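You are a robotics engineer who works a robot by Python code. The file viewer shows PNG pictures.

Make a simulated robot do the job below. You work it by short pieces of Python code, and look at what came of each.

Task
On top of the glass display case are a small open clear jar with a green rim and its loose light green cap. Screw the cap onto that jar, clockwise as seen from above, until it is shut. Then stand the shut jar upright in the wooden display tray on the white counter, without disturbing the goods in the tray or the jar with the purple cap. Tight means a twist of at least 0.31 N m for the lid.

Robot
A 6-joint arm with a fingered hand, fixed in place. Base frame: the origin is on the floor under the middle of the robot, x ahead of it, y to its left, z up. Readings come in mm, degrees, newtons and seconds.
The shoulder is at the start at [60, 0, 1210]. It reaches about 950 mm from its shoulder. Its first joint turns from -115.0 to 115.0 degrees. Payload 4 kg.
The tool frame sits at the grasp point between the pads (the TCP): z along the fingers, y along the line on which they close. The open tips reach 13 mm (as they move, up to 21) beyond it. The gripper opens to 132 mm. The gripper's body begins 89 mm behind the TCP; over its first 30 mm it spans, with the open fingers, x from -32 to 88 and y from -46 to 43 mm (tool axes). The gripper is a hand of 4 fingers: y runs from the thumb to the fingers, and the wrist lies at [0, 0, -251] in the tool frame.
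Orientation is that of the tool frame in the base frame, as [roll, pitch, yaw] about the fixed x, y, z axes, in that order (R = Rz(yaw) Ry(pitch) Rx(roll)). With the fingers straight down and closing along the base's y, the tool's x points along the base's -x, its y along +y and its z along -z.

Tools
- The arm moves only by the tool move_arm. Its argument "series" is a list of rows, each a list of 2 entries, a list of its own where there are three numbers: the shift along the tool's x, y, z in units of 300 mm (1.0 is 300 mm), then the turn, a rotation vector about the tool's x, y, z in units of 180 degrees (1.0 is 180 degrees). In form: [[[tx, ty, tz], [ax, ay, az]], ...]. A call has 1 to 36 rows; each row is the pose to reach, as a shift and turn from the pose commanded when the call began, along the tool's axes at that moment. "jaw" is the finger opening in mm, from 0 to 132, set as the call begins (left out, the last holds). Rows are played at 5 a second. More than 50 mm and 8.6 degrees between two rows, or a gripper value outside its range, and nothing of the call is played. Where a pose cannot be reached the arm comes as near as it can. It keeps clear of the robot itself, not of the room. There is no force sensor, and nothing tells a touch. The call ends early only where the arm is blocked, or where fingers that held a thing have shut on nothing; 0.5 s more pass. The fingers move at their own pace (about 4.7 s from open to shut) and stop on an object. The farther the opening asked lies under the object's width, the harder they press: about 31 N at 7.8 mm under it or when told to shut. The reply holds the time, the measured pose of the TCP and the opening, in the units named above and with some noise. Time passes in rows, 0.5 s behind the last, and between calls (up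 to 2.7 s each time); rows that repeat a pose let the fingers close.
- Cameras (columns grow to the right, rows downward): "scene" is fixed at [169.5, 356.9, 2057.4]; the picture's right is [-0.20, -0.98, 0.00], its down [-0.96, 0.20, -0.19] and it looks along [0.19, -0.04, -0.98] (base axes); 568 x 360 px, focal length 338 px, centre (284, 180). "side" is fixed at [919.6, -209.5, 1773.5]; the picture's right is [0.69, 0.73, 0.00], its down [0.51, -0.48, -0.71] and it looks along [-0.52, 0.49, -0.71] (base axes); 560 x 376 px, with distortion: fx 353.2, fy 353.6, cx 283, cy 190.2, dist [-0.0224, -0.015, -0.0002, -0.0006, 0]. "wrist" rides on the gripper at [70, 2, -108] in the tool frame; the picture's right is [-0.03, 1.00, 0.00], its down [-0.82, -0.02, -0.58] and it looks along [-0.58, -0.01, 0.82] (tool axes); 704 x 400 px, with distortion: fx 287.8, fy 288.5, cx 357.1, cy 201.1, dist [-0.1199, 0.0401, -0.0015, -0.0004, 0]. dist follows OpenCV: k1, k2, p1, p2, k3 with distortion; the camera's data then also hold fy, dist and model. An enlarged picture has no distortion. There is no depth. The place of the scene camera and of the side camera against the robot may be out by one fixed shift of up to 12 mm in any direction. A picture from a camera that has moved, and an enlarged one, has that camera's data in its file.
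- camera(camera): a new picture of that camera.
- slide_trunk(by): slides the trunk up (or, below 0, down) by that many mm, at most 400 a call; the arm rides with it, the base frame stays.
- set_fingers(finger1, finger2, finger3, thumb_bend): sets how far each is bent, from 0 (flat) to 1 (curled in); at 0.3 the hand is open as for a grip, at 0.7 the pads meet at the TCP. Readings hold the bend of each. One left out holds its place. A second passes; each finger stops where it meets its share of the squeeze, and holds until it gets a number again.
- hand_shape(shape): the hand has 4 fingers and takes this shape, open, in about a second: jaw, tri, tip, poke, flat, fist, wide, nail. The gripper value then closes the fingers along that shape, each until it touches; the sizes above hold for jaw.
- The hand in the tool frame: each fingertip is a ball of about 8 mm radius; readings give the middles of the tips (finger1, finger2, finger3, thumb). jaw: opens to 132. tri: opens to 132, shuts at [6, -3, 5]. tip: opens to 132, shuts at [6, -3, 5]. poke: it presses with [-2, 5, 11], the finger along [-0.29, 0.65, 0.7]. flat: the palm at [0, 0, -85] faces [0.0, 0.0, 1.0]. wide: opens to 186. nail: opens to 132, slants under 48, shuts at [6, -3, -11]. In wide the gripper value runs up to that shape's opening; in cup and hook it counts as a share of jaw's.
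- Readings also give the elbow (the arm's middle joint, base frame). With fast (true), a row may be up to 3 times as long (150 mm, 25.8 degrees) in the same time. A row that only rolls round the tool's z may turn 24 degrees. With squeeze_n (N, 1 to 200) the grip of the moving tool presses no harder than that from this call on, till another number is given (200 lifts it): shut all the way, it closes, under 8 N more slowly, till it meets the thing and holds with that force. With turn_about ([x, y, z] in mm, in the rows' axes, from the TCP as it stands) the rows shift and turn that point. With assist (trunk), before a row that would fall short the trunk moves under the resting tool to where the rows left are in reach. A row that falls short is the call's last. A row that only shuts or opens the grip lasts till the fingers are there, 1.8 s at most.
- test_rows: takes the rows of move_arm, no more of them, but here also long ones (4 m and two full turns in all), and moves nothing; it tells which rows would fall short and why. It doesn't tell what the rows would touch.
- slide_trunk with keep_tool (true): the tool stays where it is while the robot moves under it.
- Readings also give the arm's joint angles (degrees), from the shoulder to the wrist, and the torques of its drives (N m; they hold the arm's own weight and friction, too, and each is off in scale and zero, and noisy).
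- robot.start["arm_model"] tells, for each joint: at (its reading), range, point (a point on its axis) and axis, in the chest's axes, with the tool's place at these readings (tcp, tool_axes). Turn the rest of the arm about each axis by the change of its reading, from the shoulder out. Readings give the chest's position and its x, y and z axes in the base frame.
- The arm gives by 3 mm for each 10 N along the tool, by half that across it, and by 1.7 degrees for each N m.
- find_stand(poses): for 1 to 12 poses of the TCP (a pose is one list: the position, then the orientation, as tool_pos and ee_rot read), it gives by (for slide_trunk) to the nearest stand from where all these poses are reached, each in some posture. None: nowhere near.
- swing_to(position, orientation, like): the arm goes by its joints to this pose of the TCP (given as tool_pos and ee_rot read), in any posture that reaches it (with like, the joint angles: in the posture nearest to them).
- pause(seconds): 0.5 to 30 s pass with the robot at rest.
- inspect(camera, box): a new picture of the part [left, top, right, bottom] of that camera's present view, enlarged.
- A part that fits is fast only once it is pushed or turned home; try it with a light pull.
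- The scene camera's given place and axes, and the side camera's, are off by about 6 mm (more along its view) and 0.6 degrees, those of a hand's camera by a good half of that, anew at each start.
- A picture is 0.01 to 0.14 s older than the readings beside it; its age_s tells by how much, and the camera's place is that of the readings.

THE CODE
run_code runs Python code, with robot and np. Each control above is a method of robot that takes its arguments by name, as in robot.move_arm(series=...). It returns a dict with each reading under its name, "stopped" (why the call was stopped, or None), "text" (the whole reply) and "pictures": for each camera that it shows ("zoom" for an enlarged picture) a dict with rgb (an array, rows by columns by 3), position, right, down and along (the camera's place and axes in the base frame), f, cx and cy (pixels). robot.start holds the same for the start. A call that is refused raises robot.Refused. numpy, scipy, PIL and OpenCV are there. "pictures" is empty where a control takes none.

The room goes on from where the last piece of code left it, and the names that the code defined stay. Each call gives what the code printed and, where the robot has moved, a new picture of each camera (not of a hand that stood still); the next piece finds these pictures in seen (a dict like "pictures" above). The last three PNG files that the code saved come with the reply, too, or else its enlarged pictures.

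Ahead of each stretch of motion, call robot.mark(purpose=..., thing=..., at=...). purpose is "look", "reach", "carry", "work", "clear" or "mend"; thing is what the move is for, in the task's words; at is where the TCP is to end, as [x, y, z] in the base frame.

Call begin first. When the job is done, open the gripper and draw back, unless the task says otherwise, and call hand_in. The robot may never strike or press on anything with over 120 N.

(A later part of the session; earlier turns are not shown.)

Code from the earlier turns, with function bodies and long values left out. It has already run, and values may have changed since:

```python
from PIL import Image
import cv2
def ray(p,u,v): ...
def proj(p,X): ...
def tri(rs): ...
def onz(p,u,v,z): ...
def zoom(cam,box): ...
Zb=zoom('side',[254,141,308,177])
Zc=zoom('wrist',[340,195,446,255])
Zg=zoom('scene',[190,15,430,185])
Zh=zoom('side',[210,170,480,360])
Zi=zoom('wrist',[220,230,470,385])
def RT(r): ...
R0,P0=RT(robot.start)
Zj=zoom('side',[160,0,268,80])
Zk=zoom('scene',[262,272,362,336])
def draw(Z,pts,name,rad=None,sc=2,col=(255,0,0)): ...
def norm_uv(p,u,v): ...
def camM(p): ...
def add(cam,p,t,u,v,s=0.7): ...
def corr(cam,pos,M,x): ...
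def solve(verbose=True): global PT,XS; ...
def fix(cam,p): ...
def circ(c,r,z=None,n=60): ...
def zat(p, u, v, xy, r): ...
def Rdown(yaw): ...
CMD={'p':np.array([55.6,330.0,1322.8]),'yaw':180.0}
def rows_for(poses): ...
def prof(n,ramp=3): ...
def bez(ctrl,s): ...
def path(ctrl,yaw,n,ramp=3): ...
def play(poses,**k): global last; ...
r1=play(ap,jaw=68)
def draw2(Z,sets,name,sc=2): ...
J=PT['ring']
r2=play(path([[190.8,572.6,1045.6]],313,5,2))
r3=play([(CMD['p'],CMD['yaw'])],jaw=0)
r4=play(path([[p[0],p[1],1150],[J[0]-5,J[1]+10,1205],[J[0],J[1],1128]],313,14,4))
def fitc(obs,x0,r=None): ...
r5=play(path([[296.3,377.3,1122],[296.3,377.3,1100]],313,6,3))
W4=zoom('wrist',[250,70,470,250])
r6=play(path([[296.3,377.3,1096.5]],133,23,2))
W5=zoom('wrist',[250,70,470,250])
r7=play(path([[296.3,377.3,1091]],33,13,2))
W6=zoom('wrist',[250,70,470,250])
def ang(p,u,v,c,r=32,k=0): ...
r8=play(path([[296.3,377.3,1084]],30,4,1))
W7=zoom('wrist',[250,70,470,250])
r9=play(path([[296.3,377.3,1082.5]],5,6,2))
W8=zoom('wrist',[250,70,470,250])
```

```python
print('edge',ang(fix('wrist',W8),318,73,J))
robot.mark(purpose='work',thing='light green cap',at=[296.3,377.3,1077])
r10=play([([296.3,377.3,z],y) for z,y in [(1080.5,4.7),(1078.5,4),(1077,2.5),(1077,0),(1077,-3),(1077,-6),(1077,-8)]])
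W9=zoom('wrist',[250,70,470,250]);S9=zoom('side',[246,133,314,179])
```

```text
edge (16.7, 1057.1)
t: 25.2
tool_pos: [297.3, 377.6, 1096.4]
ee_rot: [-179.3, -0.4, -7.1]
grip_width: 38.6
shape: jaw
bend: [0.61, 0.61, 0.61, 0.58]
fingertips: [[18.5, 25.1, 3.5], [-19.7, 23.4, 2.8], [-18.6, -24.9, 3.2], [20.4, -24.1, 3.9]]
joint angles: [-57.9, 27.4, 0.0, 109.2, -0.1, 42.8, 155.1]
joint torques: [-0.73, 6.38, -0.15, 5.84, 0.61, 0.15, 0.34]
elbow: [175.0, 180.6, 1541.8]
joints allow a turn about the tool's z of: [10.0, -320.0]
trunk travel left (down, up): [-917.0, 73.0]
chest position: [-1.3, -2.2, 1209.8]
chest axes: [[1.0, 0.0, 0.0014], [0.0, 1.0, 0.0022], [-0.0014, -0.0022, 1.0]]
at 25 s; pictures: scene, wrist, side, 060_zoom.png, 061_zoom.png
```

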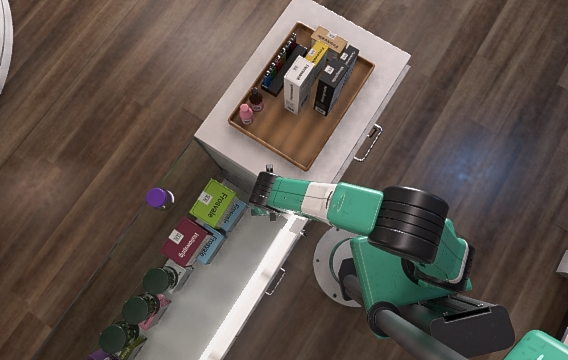

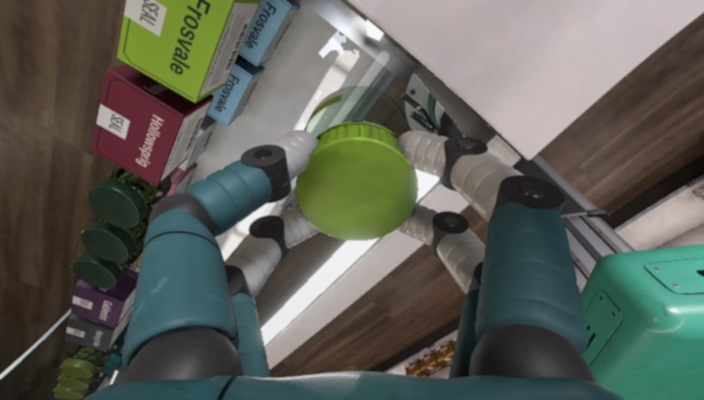

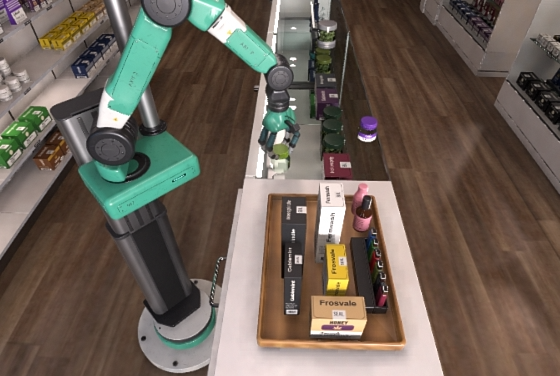

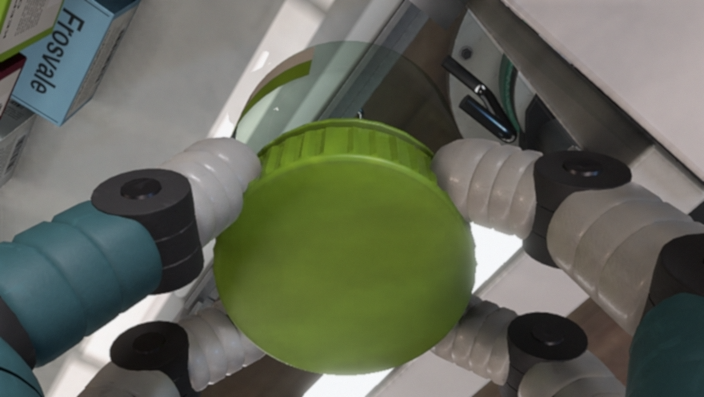

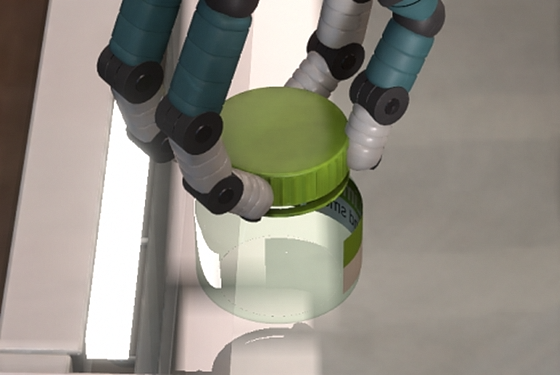

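```python
print('edge',ang(fix('wrist',W9),309,74,J))
ims=[cv2.resize(np.ascontiguousarray(W['rgb'][35:185,240:460]),None,fx=3,fy=3,interpolation=cv2.INTER_CUBIC) for W in (W4,W5,W6,W7,W8,W9)]
im=np.vstack([np.hstack(ims[0:2]),np.hstack(ims[2:4]),np.hstack(ims[4:6])])
Image.fromarray(np.clip(im*1.6,0,255).astype(np.uint8)).save('a.png')
for r in (r1,r2,r3,r4,r5,r6,r7,r8,r9,r10): print(r['joint torques'],r['joint angles'][6],r['ee_rot'])
```

```text
edge (9.6, 1056.4)
[0.09, -21.99, -0.42, -6.7, -0.16, -0.06, 0.02] -145.8 [179.7, -0.1, -47.1]
[0.37, -22.12, -0.28, -6.59, -0.14, 0.01, -0.02] -145.8 [179.7, 0.0, -47.2]
[0.3, -21.97, -0.13, -6.53, -0.16, 0.05, -0.04] -145.8 [179.7, 0.0, -47.2]
[0.44, -15.59, -0.16, -6.13, -0.25, -0.06, 0.05] -165.1 [179.7, 0.0, -47.2]
[-0.21, -12.87, -0.04, -4.4, 0.17, 0.04, 0.0] -164.8 [179.9, -0.1, -47.2]
[0.36, -10.28, -0.13, -3.34, -0.16, 0.11, 0.02] 15.0 [179.9, 0.1, 133.2]
[0.32, -6.65, -0.17, -1.05, 0.05, -0.09, 0.21] 114.7 [-180.0, -0.5, 33.5]
[0.59, 0.18, -0.3, 1.35, 0.34, -0.21, 0.19] 117.3 [-179.6, -0.4, 30.5]
[0.61, 1.86, -0.3, 3.28, 0.24, 0.19, 0.32] 142.1 [-179.5, -0.4, 5.8]
[-0.73, 6.38, -0.15, 5.84, 0.61, 0.15, 0.34] 155.1 [-179.3, -0.4, -7.1]
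at 25 s; pictures: a.png
```

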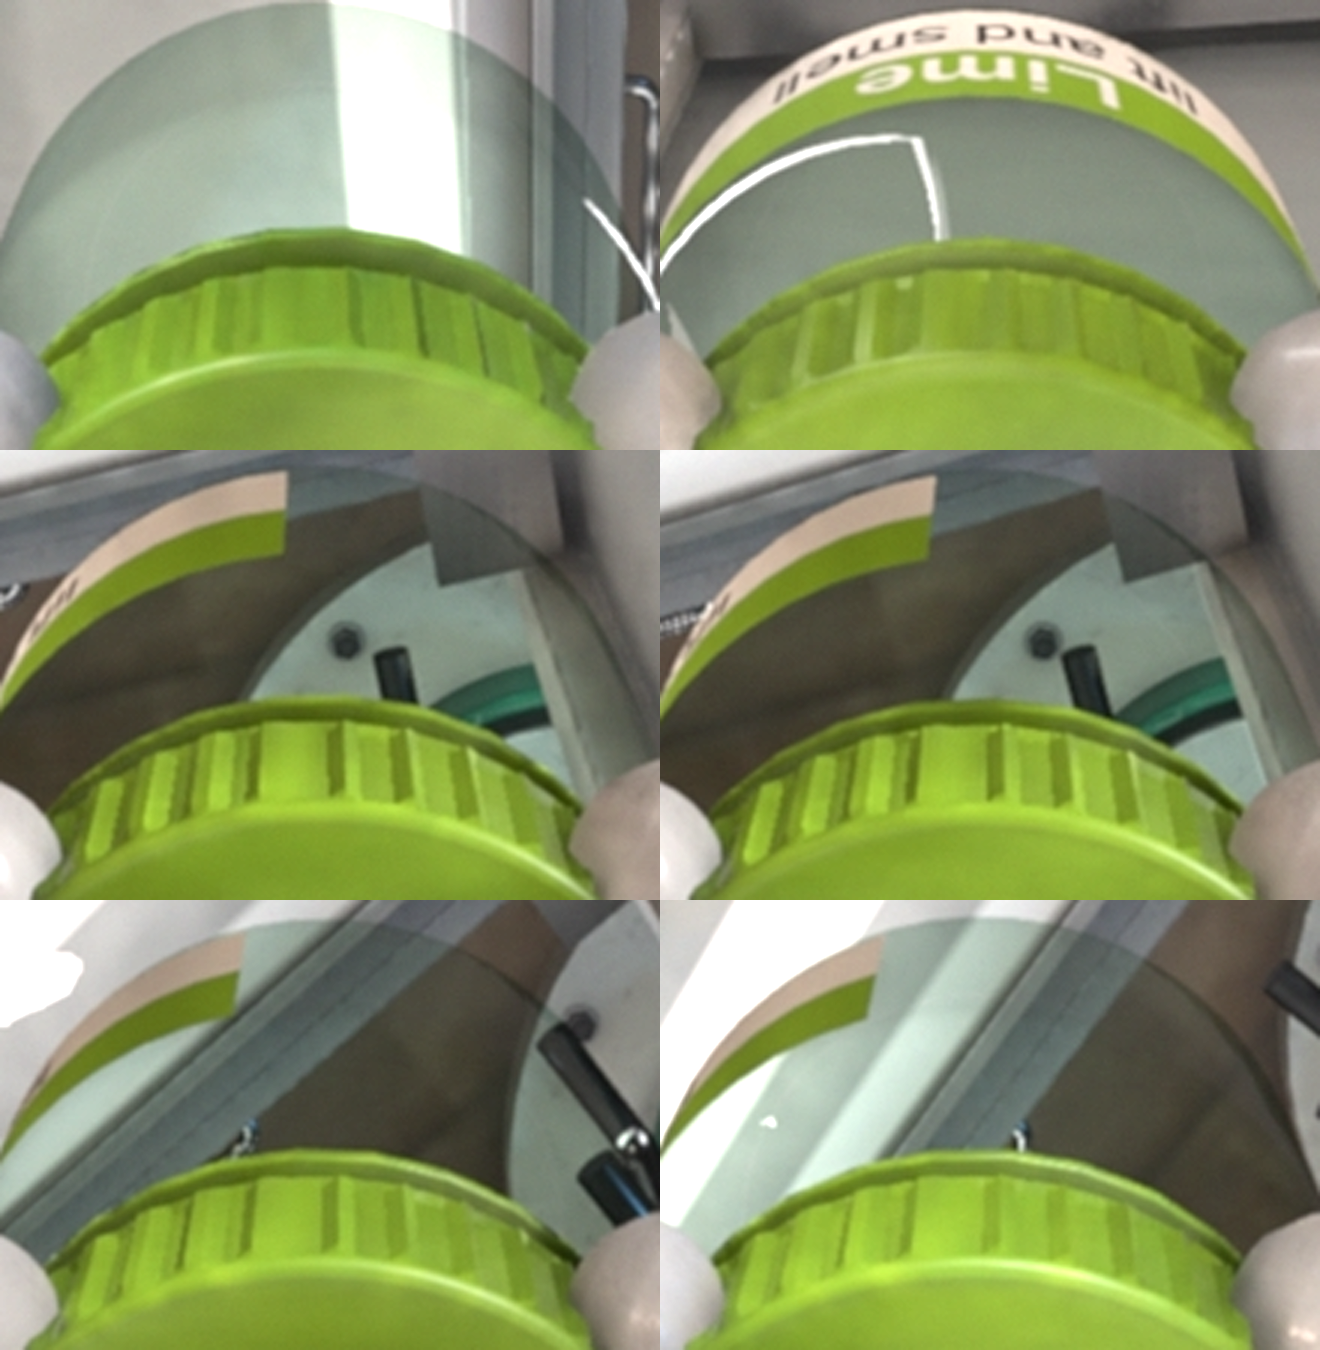

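```python
rs=[robot.pause(seconds=0.5) for i in range(3)]
for r in rs: print(r['t'],r['joint torques'],r['ee_rot'],r['tool_pos'],r['grip_width'])
```

```text
25.7 [0.0, 6.01, -0.16, 5.76, 0.66, 0.18, 0.37] [-179.3, -0.4, -7.1] [297.3, 377.5, 1096.4] 38.6
26.2 [-0.15, 6.16, -0.26, 5.91, 0.65, 0.21, 0.35] [-179.3, -0.4, -7.1] [297.3, 377.5, 1096.4] 38.6
26.7 [-0.26, 5.99, -0.15, 5.91, 0.63, 0.22, 0.31] [-179.3, -0.4, -7.1] [297.3, 377.5, 1096.4] 38.6
at 27 s; pictures: scene, wrist, side
```

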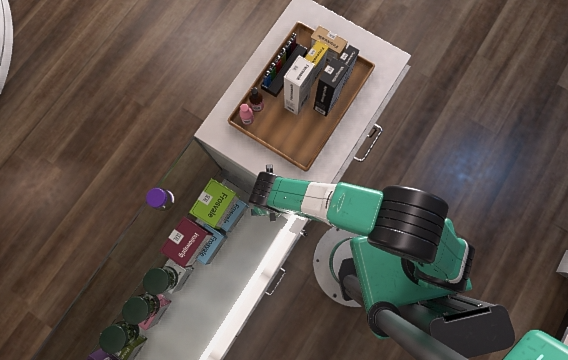

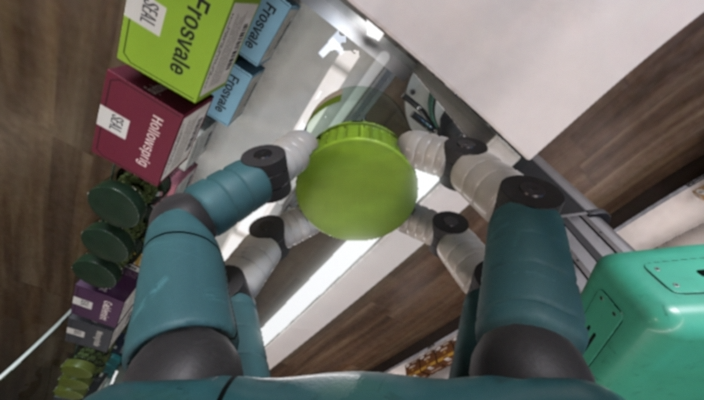

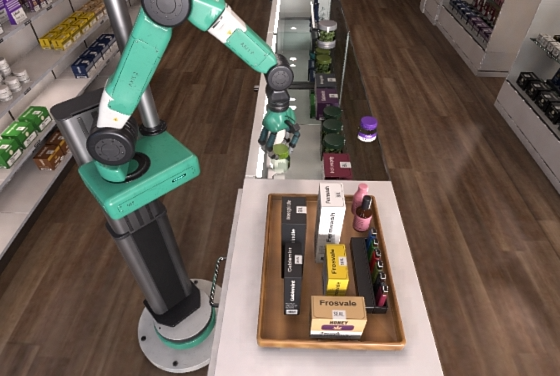

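```python
robot.mark(purpose='work',thing='light green cap',at=[296.5,377.5,1071.5])
r11=play([([296.5,377.5,z],y) for z,y in [(1075,-8.3),(1073,-9),(1071.5,-10.5),(1071.5,-13.5),(1071.5,-16.5),(1071.5,-19)]])
W10=zoom('wrist',[250,70,470,250]);S10=zoom('side',[246,133,314,179])
```

```text
t: 28.1
tool_pos: [298.0, 378.2, 1095.8]
ee_rot: [-178.8, -0.3, -17.6]
grip_width: 39.0
shape: jaw
bend: [0.61, 0.61, 0.61, 0.58]
fingertips: [[17.6, 23.9, 2.9], [-19.7, 23.4, 2.8], [-18.6, -24.9, 3.2], [19.2, -24.6, 2.7]]
joint angles: [-57.8, 27.5, 0.0, 109.3, 0.0, 42.2, 165.5]
joint torques: [1.38, 11.79, -0.2, 8.31, 0.23, 0.17, 0.43]
elbow: [175.0, 180.6, 1541.8]
joints allow a turn about the tool's z of: [0.0, -340.0]
trunk travel left (down, up): [-917.0, 73.0]
chest position: [-3.2, -4.2, 1209.9]
chest axes: [[1.0, 0.0, 0.002], [0.0, 1.0, 0.0027], [-0.002, -0.0027, 1.0]]
at 28 s; pictures: scene, wrist, side, 068_zoom.png, 069_zoom.png
```

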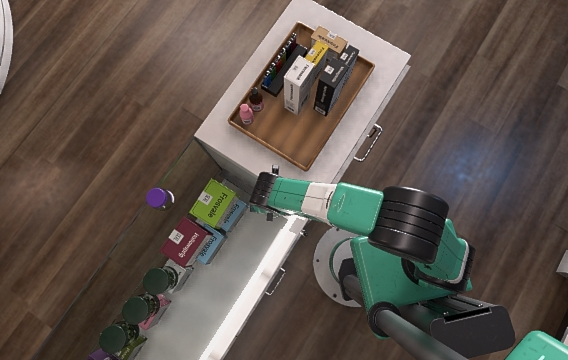

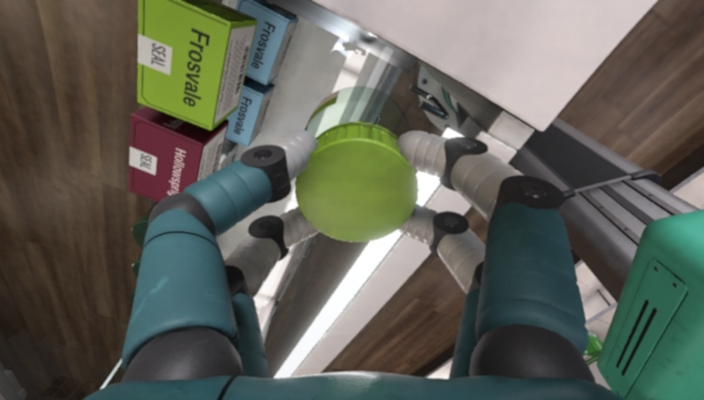

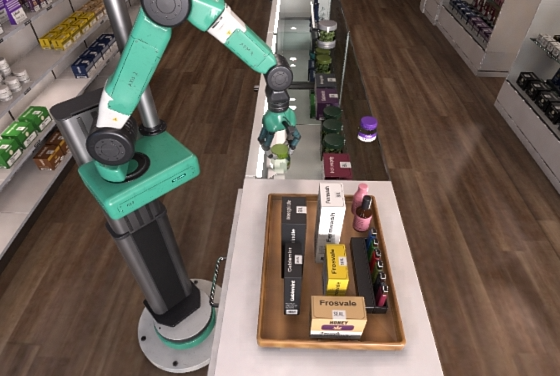

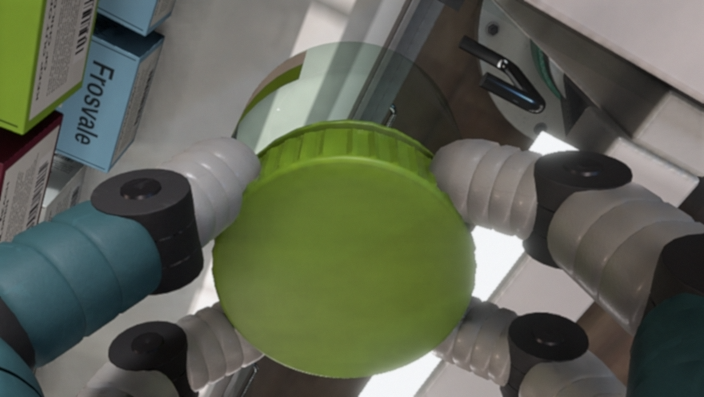

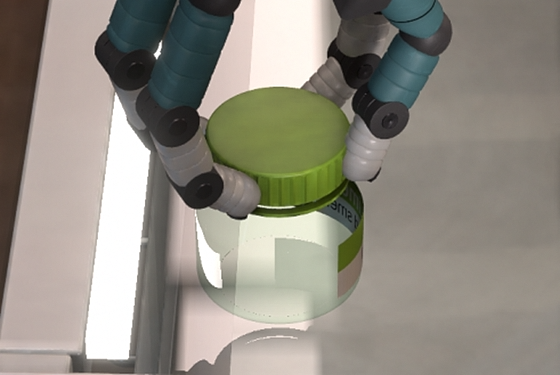

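```python
fj=fix('side',Zj);fk=fix('scene',Zk);fg=fix('scene',Zg);fh=fix('side',Zh);fi=fix('wrist',Zi)
for a,b in [((548,139),(633,107)),((587,126),(547,124)),((566,251),(615,86)),((600,240),(535,103))]:
    X,e=tri([ray(fj,a[0]/2,a[1]/2),ray(fk,b[0]/2,b[1]/2)]);print('block',R0.T@(X-P0),np.round(e,1))
w6=fix('wrist',r6['pictures']['wrist']) if 'wrist' in r6['pictures'] else None
print(list(r6['pictures'].keys()))
T0=onz(fg,277,333,1060);Ta=onz(fg,108,226,1060);Tb=onz(fg,423,102,1060)
ea=(Ta-T0)/np.linalg.norm(Ta-T0);eb=(Tb-T0)/np.linalg.norm(Tb-T0);print(T0,ea*100,eb*100)
def ab(X): return np.array([(X-T0)@ea,(X-T0)@eb,X[2]])
for n in('wb','bb','pink','brown'):print(n,ab(PT[n]))
for uv in [(230,196),(291,200)]:print(ab(onz(fg,*uv,1043)))
for uv in [(229,131),(262,151)]:print(ab(onz(fg,*uv,1237)))
print('jar',ab(J))
T1=zoom('scene',[222,88,342,178]);T2=zoom('side',[245,170,385,265])
```

```text
block [ -50.9   -5.5 -134. ] [0.6 0.6]
block [ -51.1    7.8 -134.5] [0.4 0.4]
block [ -51.5   -5.2 -104.3] [0.8 0.8]
block [ -51.3    7.4 -104.2] [0.3 0.3]
[]
[ 379.4  257.5 1060. ] [71.3 70.2  0. ] [ 71.5 -69.9   0. ]
wb [ 126.1  147.2 1043.8]
bb [  47.4  191.1 1044.6]
pink [ 250.7   50.9 1137.6]
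brown [ 250.5  105.6 1152.1]
[ 175.1  147.4 1043. ]
[  94.4  190.8 1043. ]
[ 176.1  148.9 1237. ]
[ 127.   147.8 1237. ]
jar [  24.4 -142.5 1084.1]
at 28 s; pictures: 071_zoom.png, 072_zoom.png
```

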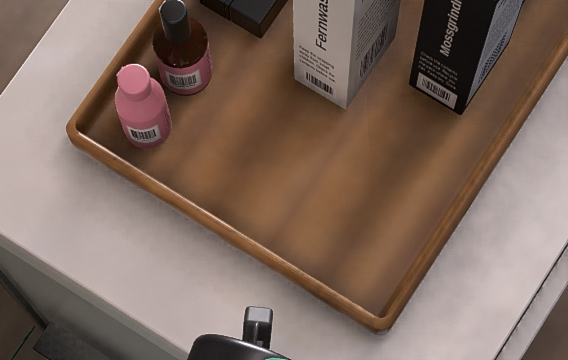

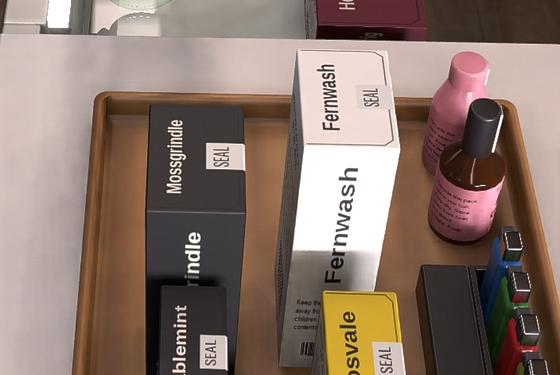

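```python
f2=fix('side',T2);f1=fix('scene',T1)
print('brown bottom',zat(f2,460,243,PT['brown'],19))
Xt=onz(f2,310,146,1237);o,d=ray(f2,279,366);t=((Xt-o)[:2]@d[:2])/(d[:2]@d[:2]);print('white box bottom',o+t*d,Xt)
print('white top',tri([ray(f2,298,50),ray(fg,262,151)]),'rim',tri([ray(f2,97,95),ray(f1,384,327)]))
G=T0+75*ea+68*eb
robot.mark(purpose='carry',thing='shut jar',at=[float(G[0]),float(G[1]),1108])
p=CMD['p'].copy()
poses=[([p[0],p[1],z],-19) for z in (1078,1088,1098,1109)]
n=12;s=prof(n,2.5)
B=bez([[p[0],p[1],1109],[p[0],p[1],1185],[G[0],G[1],1200],[G[0],G[1],1122]],s)
poses+=list(zip(B,-19+47*np.minimum(1,s/0.8)))
r12=play(poses)
W11=zoom('wrist',[200,40,520,260])
```

```text
brown bottom [1043.  999.]
white box bottom [ 620.6  193.5 1035.6] [ 623.3  195.6 1237. ]
white top (array([ 571.3,  243.3, 1238.4]), [np.float64(0.008140865497631253), np.float64(0.00814086549753605)]) rim (array([ 386.3,  254.2, 1059.9]), [np.float64(0.9641413054941376), np.float64(0.964141305494279)])
t: 31.6
tool_pos: [482.3, 261.3, 1122.5]
ee_rot: [179.9, 0.0, 28.0]
grip_width: 38.5
shape: jaw
bend: [0.6, 0.61, 0.61, 0.59]
fingertips: [[17.0, 25.8, 3.8], [-18.1, 25.6, 2.3], [-18.1, -25.1, 4.2], [19.7, -23.9, 4.1]]
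joint angles: [-31.9, 31.3, 0.0, 95.6, -0.1, 53.1, 94.0]
joint torques: [0.34, -18.24, -0.08, -6.59, -0.2, -0.06, -0.01]
elbow: [259.5, 121.7, 1522.7]
joints allow a turn about the tool's z of: [70.0, -260.0]
trunk travel left (down, up): [-917.0, 73.0]
chest position: [-0.7, 0.4, 1209.3]
chest axes: [[1.0, 0.0, 0.0], [0.0, 1.0, 0.0], [0.0, 0.0, 1.0]]
at 32 s; pictures: scene, wrist, side, 074_zoom.png
```

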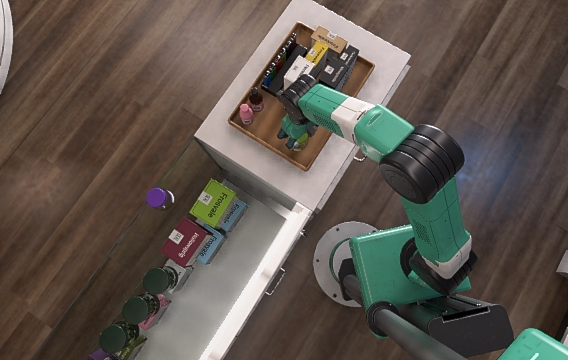

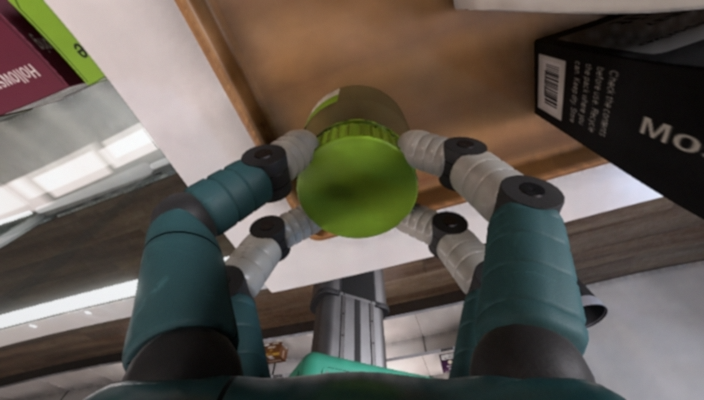

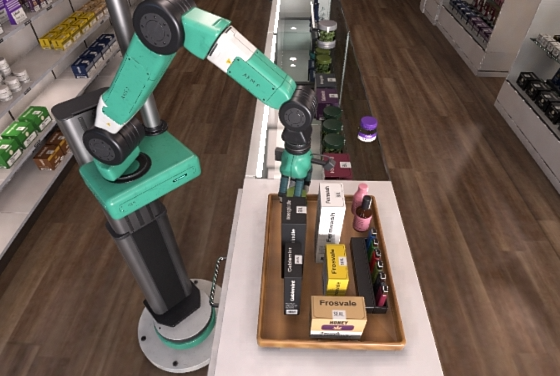

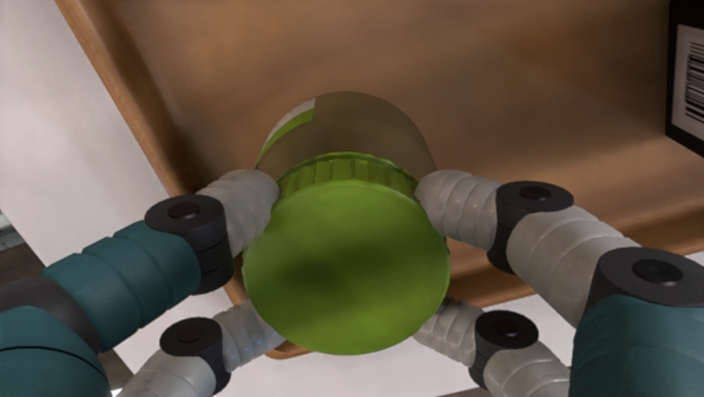

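```python
fw=fix('wrist',W11)
print(tri([ray(fw,666,134),ray(fi,215,184)]),tri([ray(fw,666,134),ray(f1,461,113)]),tri([ray(fw,666,134),ray(f1,461,113),ray(fi,215,184)]))
fww=fix('wrist',seen['wrist'])
print(tri([ray(fww,455,9),ray(fi,310,197),ray(f1,345,109)]))
```

```text
(array([ 548.6,  155.5, 1042.6]), [np.float64(1.131959983123803), np.float64(1.1319599831237637)]) (array([ 549. ,  153.7, 1038.9]), [np.float64(0.7272760473852162), np.float64(0.7272760473850726)]) (array([ 548.6,  154.8, 1042.2]), [np.float64(1.4965009196913428), np.float64(0.9238865527612979), np.float64(0.9442748168008087)])
(array([ 571.5,  243.5, 1043.3]), [np.float64(0.38525550235194944), np.float64(0.1562928663313502), np.float64(0.5028575874117026)])
at 32 s; pictures: none, as the robot has not moved
```

```python
robot.mark(purpose='carry',thing='shut jar',at=[float(G[0]),float(G[1]),1108.5])
r13=play(path([[G[0],G[1],1108.5]],28,4,2))
```

```text
t: 32.7
tool_pos: [481.7, 262.3, 1107.2]
ee_rot: [179.9, 0.0, 28.0]
grip_width: 38.4
shape: jaw
bend: [0.6, 0.61, 0.61, 0.59]
fingertips: [[17.0, 25.8, 3.8], [-18.1, 25.6, 2.3], [-18.1, -25.1, 4.2], [19.7, -23.9, 4.1]]
joint angles: [-32.0, 32.3, 0.0, 96.8, -0.2, 50.9, 94.2]
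joint torques: [0.13, -17.94, -0.37, -6.42, -0.07, -0.06, -0.03]
elbow: [263.5, 128.9, 1518.2]
joints allow a turn about the tool's z of: [70.0, -260.0]
trunk travel left (down, up): [-917.0, 73.0]
chest position: [-0.6, 0.5, 1209.3]
chest axes: [[1.0, 0.0, -0.0001], [0.0, 1.0, -0.0001], [0.0001, 0.0001, 1.0]]
at 33 s; pictures: scene, wrist, side
```

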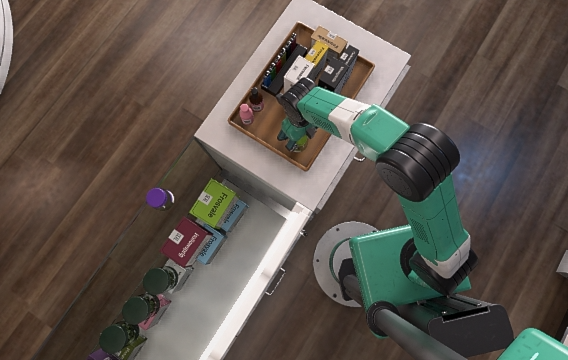

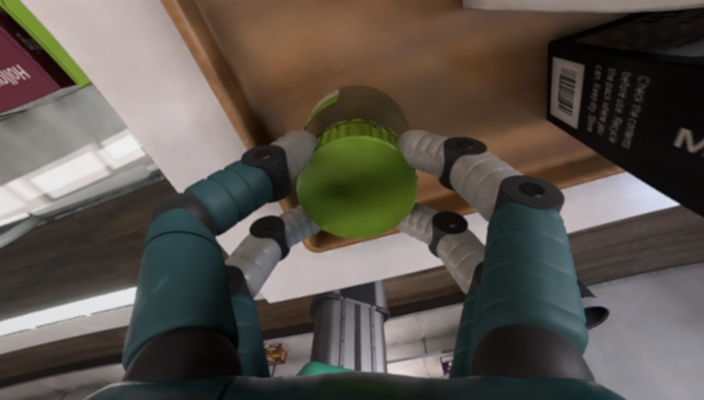

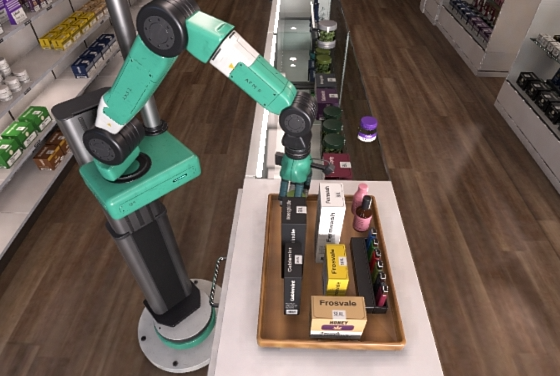

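```python
robot.mark(purpose='carry',thing='shut jar',at=[float(G[0]),float(G[1]),1106])
r14=play(path([[G[0],G[1],1106]],28,2,1))
```

```text
t: 33.4
tool_pos: [480.7, 262.4, 1106.8]
ee_rot: [179.9, -0.1, 28.0]
grip_width: 38.4
shape: jaw
bend: [0.6, 0.61, 0.61, 0.59]
fingertips: [[17.0, 25.8, 3.8], [-18.1, 25.6, 2.3], [-18.1, -25.1, 4.2], [19.7, -23.9, 4.1]]
joint angles: [-31.9, 32.4, 0.0, 96.9, -0.1, 50.6, 94.2]
joint torques: [0.48, -16.4, -0.19, -5.98, -0.01, -0.18, -0.07]
elbow: [263.5, 128.9, 1518.2]
joints allow a turn about the tool's z of: [70.0, -260.0]
trunk travel left (down, up): [-917.0, 73.0]
chest position: [-0.9, 0.3, 1209.4]
chest axes: [[1.0, 0.0, 0.0002], [0.0, 1.0, 0.0001], [-0.0002, -0.0001, 1.0]]
at 33 s; pictures: scene, wrist, side
```

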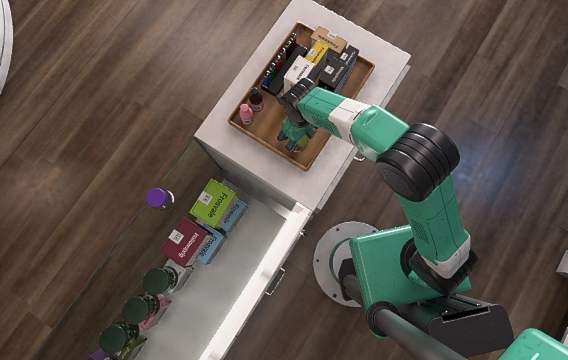

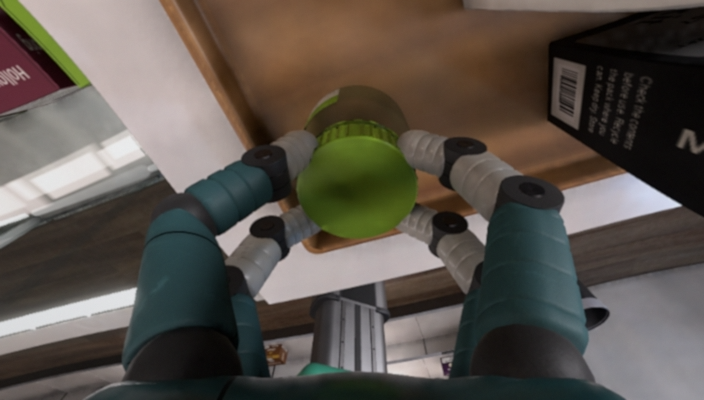

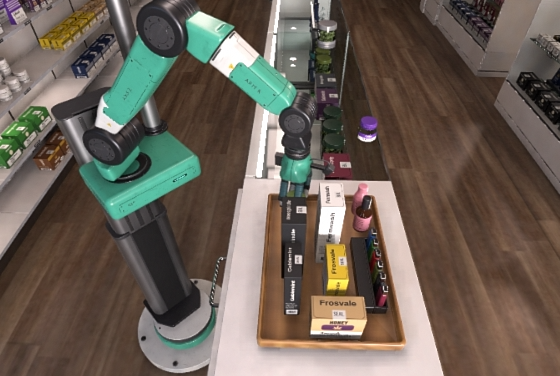

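```python
E=[340,385,1290]
robot.mark(purpose='clear',thing='shut jar',at=E)
r15=play([(CMD['p'],28)],jaw=68)
if r15['grip_width']>60:
    r16=play(path([[G[0],G[1],1200],[G[0],G[1],1280],E],28,11,3))
    F1=zoom('scene',[222,88,342,178]);F2=zoom('scene',[190,15,430,185]);F3=zoom('side',[245,105,425,240])
```

```text
t: 34.6
tool_pos: [481.6, 261.3, 1106.5]
ee_rot: [179.9, 0.0, 28.0]
grip_width: 68.5
shape: jaw
bend: [0.49, 0.49, 0.49, 0.49]
fingertips: [[18.4, 41.5, 5.4], [-17.7, 43.9, 5.1], [-18.5, -43.1, 4.4], [19.0, -42.4, 5.1]]
joint angles: [-32.0, 32.5, 0.0, 96.9, -0.2, 50.6, 94.2]
joint torques: [0.45, -17.81, -0.55, -6.4, -0.12, 0.04, -0.08]
elbow: [263.5, 128.9, 1518.2]
joints allow a turn about the tool's z of: [70.0, -260.0]
trunk travel left (down, up): [-917.0, 73.0]
chest position: [-0.7, 0.4, 1209.3]
chest axes: [[1.0, 0.0, 0.0], [0.0, 1.0, 0.0], [0.0, 0.0, 1.0]]
t: 37.2
tool_pos: [340.4, 385.4, 1288.7]
ee_rot: [179.8, -0.1, 28.0]
grip_width: 68.4
shape: jaw
bend: [0.49, 0.49, 0.49, 0.49]
fingertips: [[18.4, 41.5, 5.4], [-18.0, 43.0, 3.9], [-18.0, -42.3, 5.1], [19.0, -42.4, 5.1]]
joint angles: [-54.0, 21.0, 0.0, 79.7, -0.2, 79.4, 116.2]
joint torques: [0.9, -14.68, -0.05, -7.22, -0.06, -0.03, -0.06]
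elbow: [163.7, 142.2, 1563.0]
joints allow a turn about the tool's z of: [50.0, -280.0]
trunk travel left (down, up): [-917.0, 73.0]
chest position: [-0.8, 0.5, 1209.3]
chest axes: [[1.0, 0.0, 0.0001], [0.0, 1.0, -0.0001], [-0.0001, 0.0001, 1.0]]
at 37 s; pictures: scene, wrist, side, 082_zoom.png, 083_zoom.png, 084_zoom.png
```

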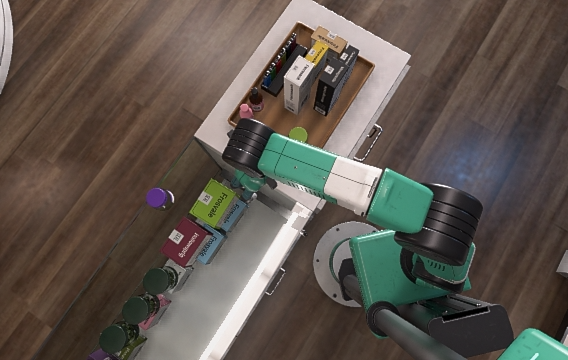

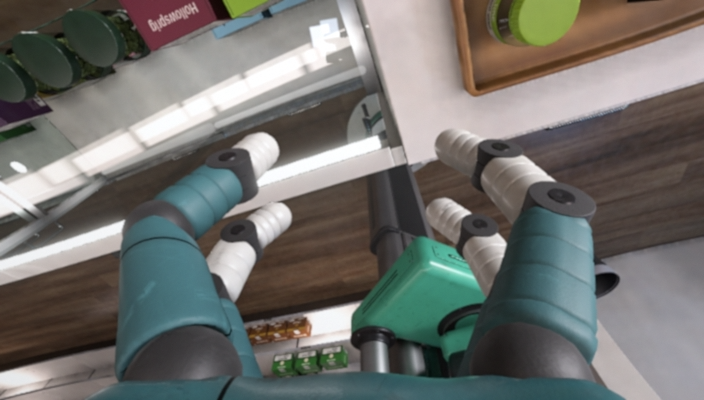

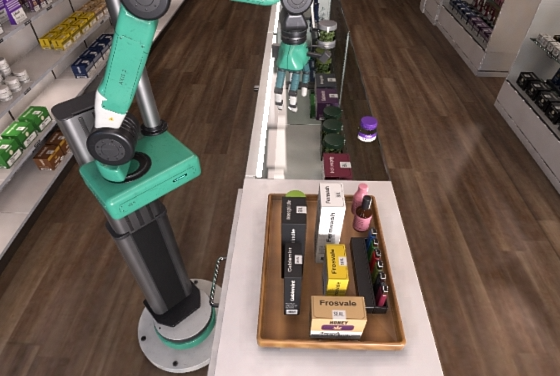

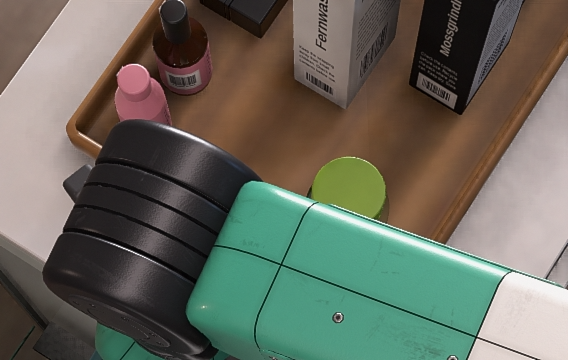

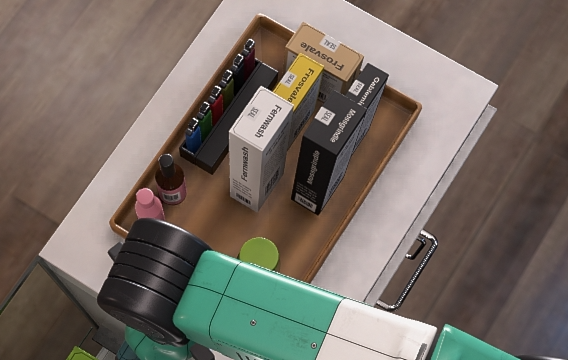

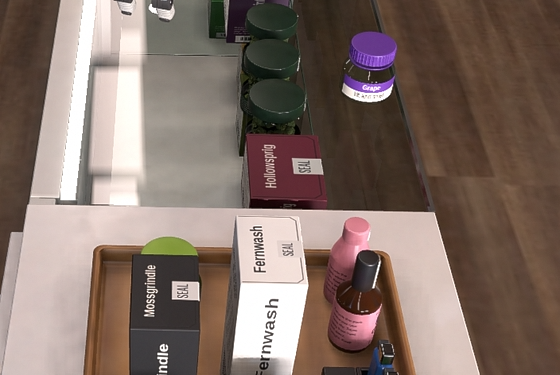

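Request:
hand_in()

```text
Handed in.
```

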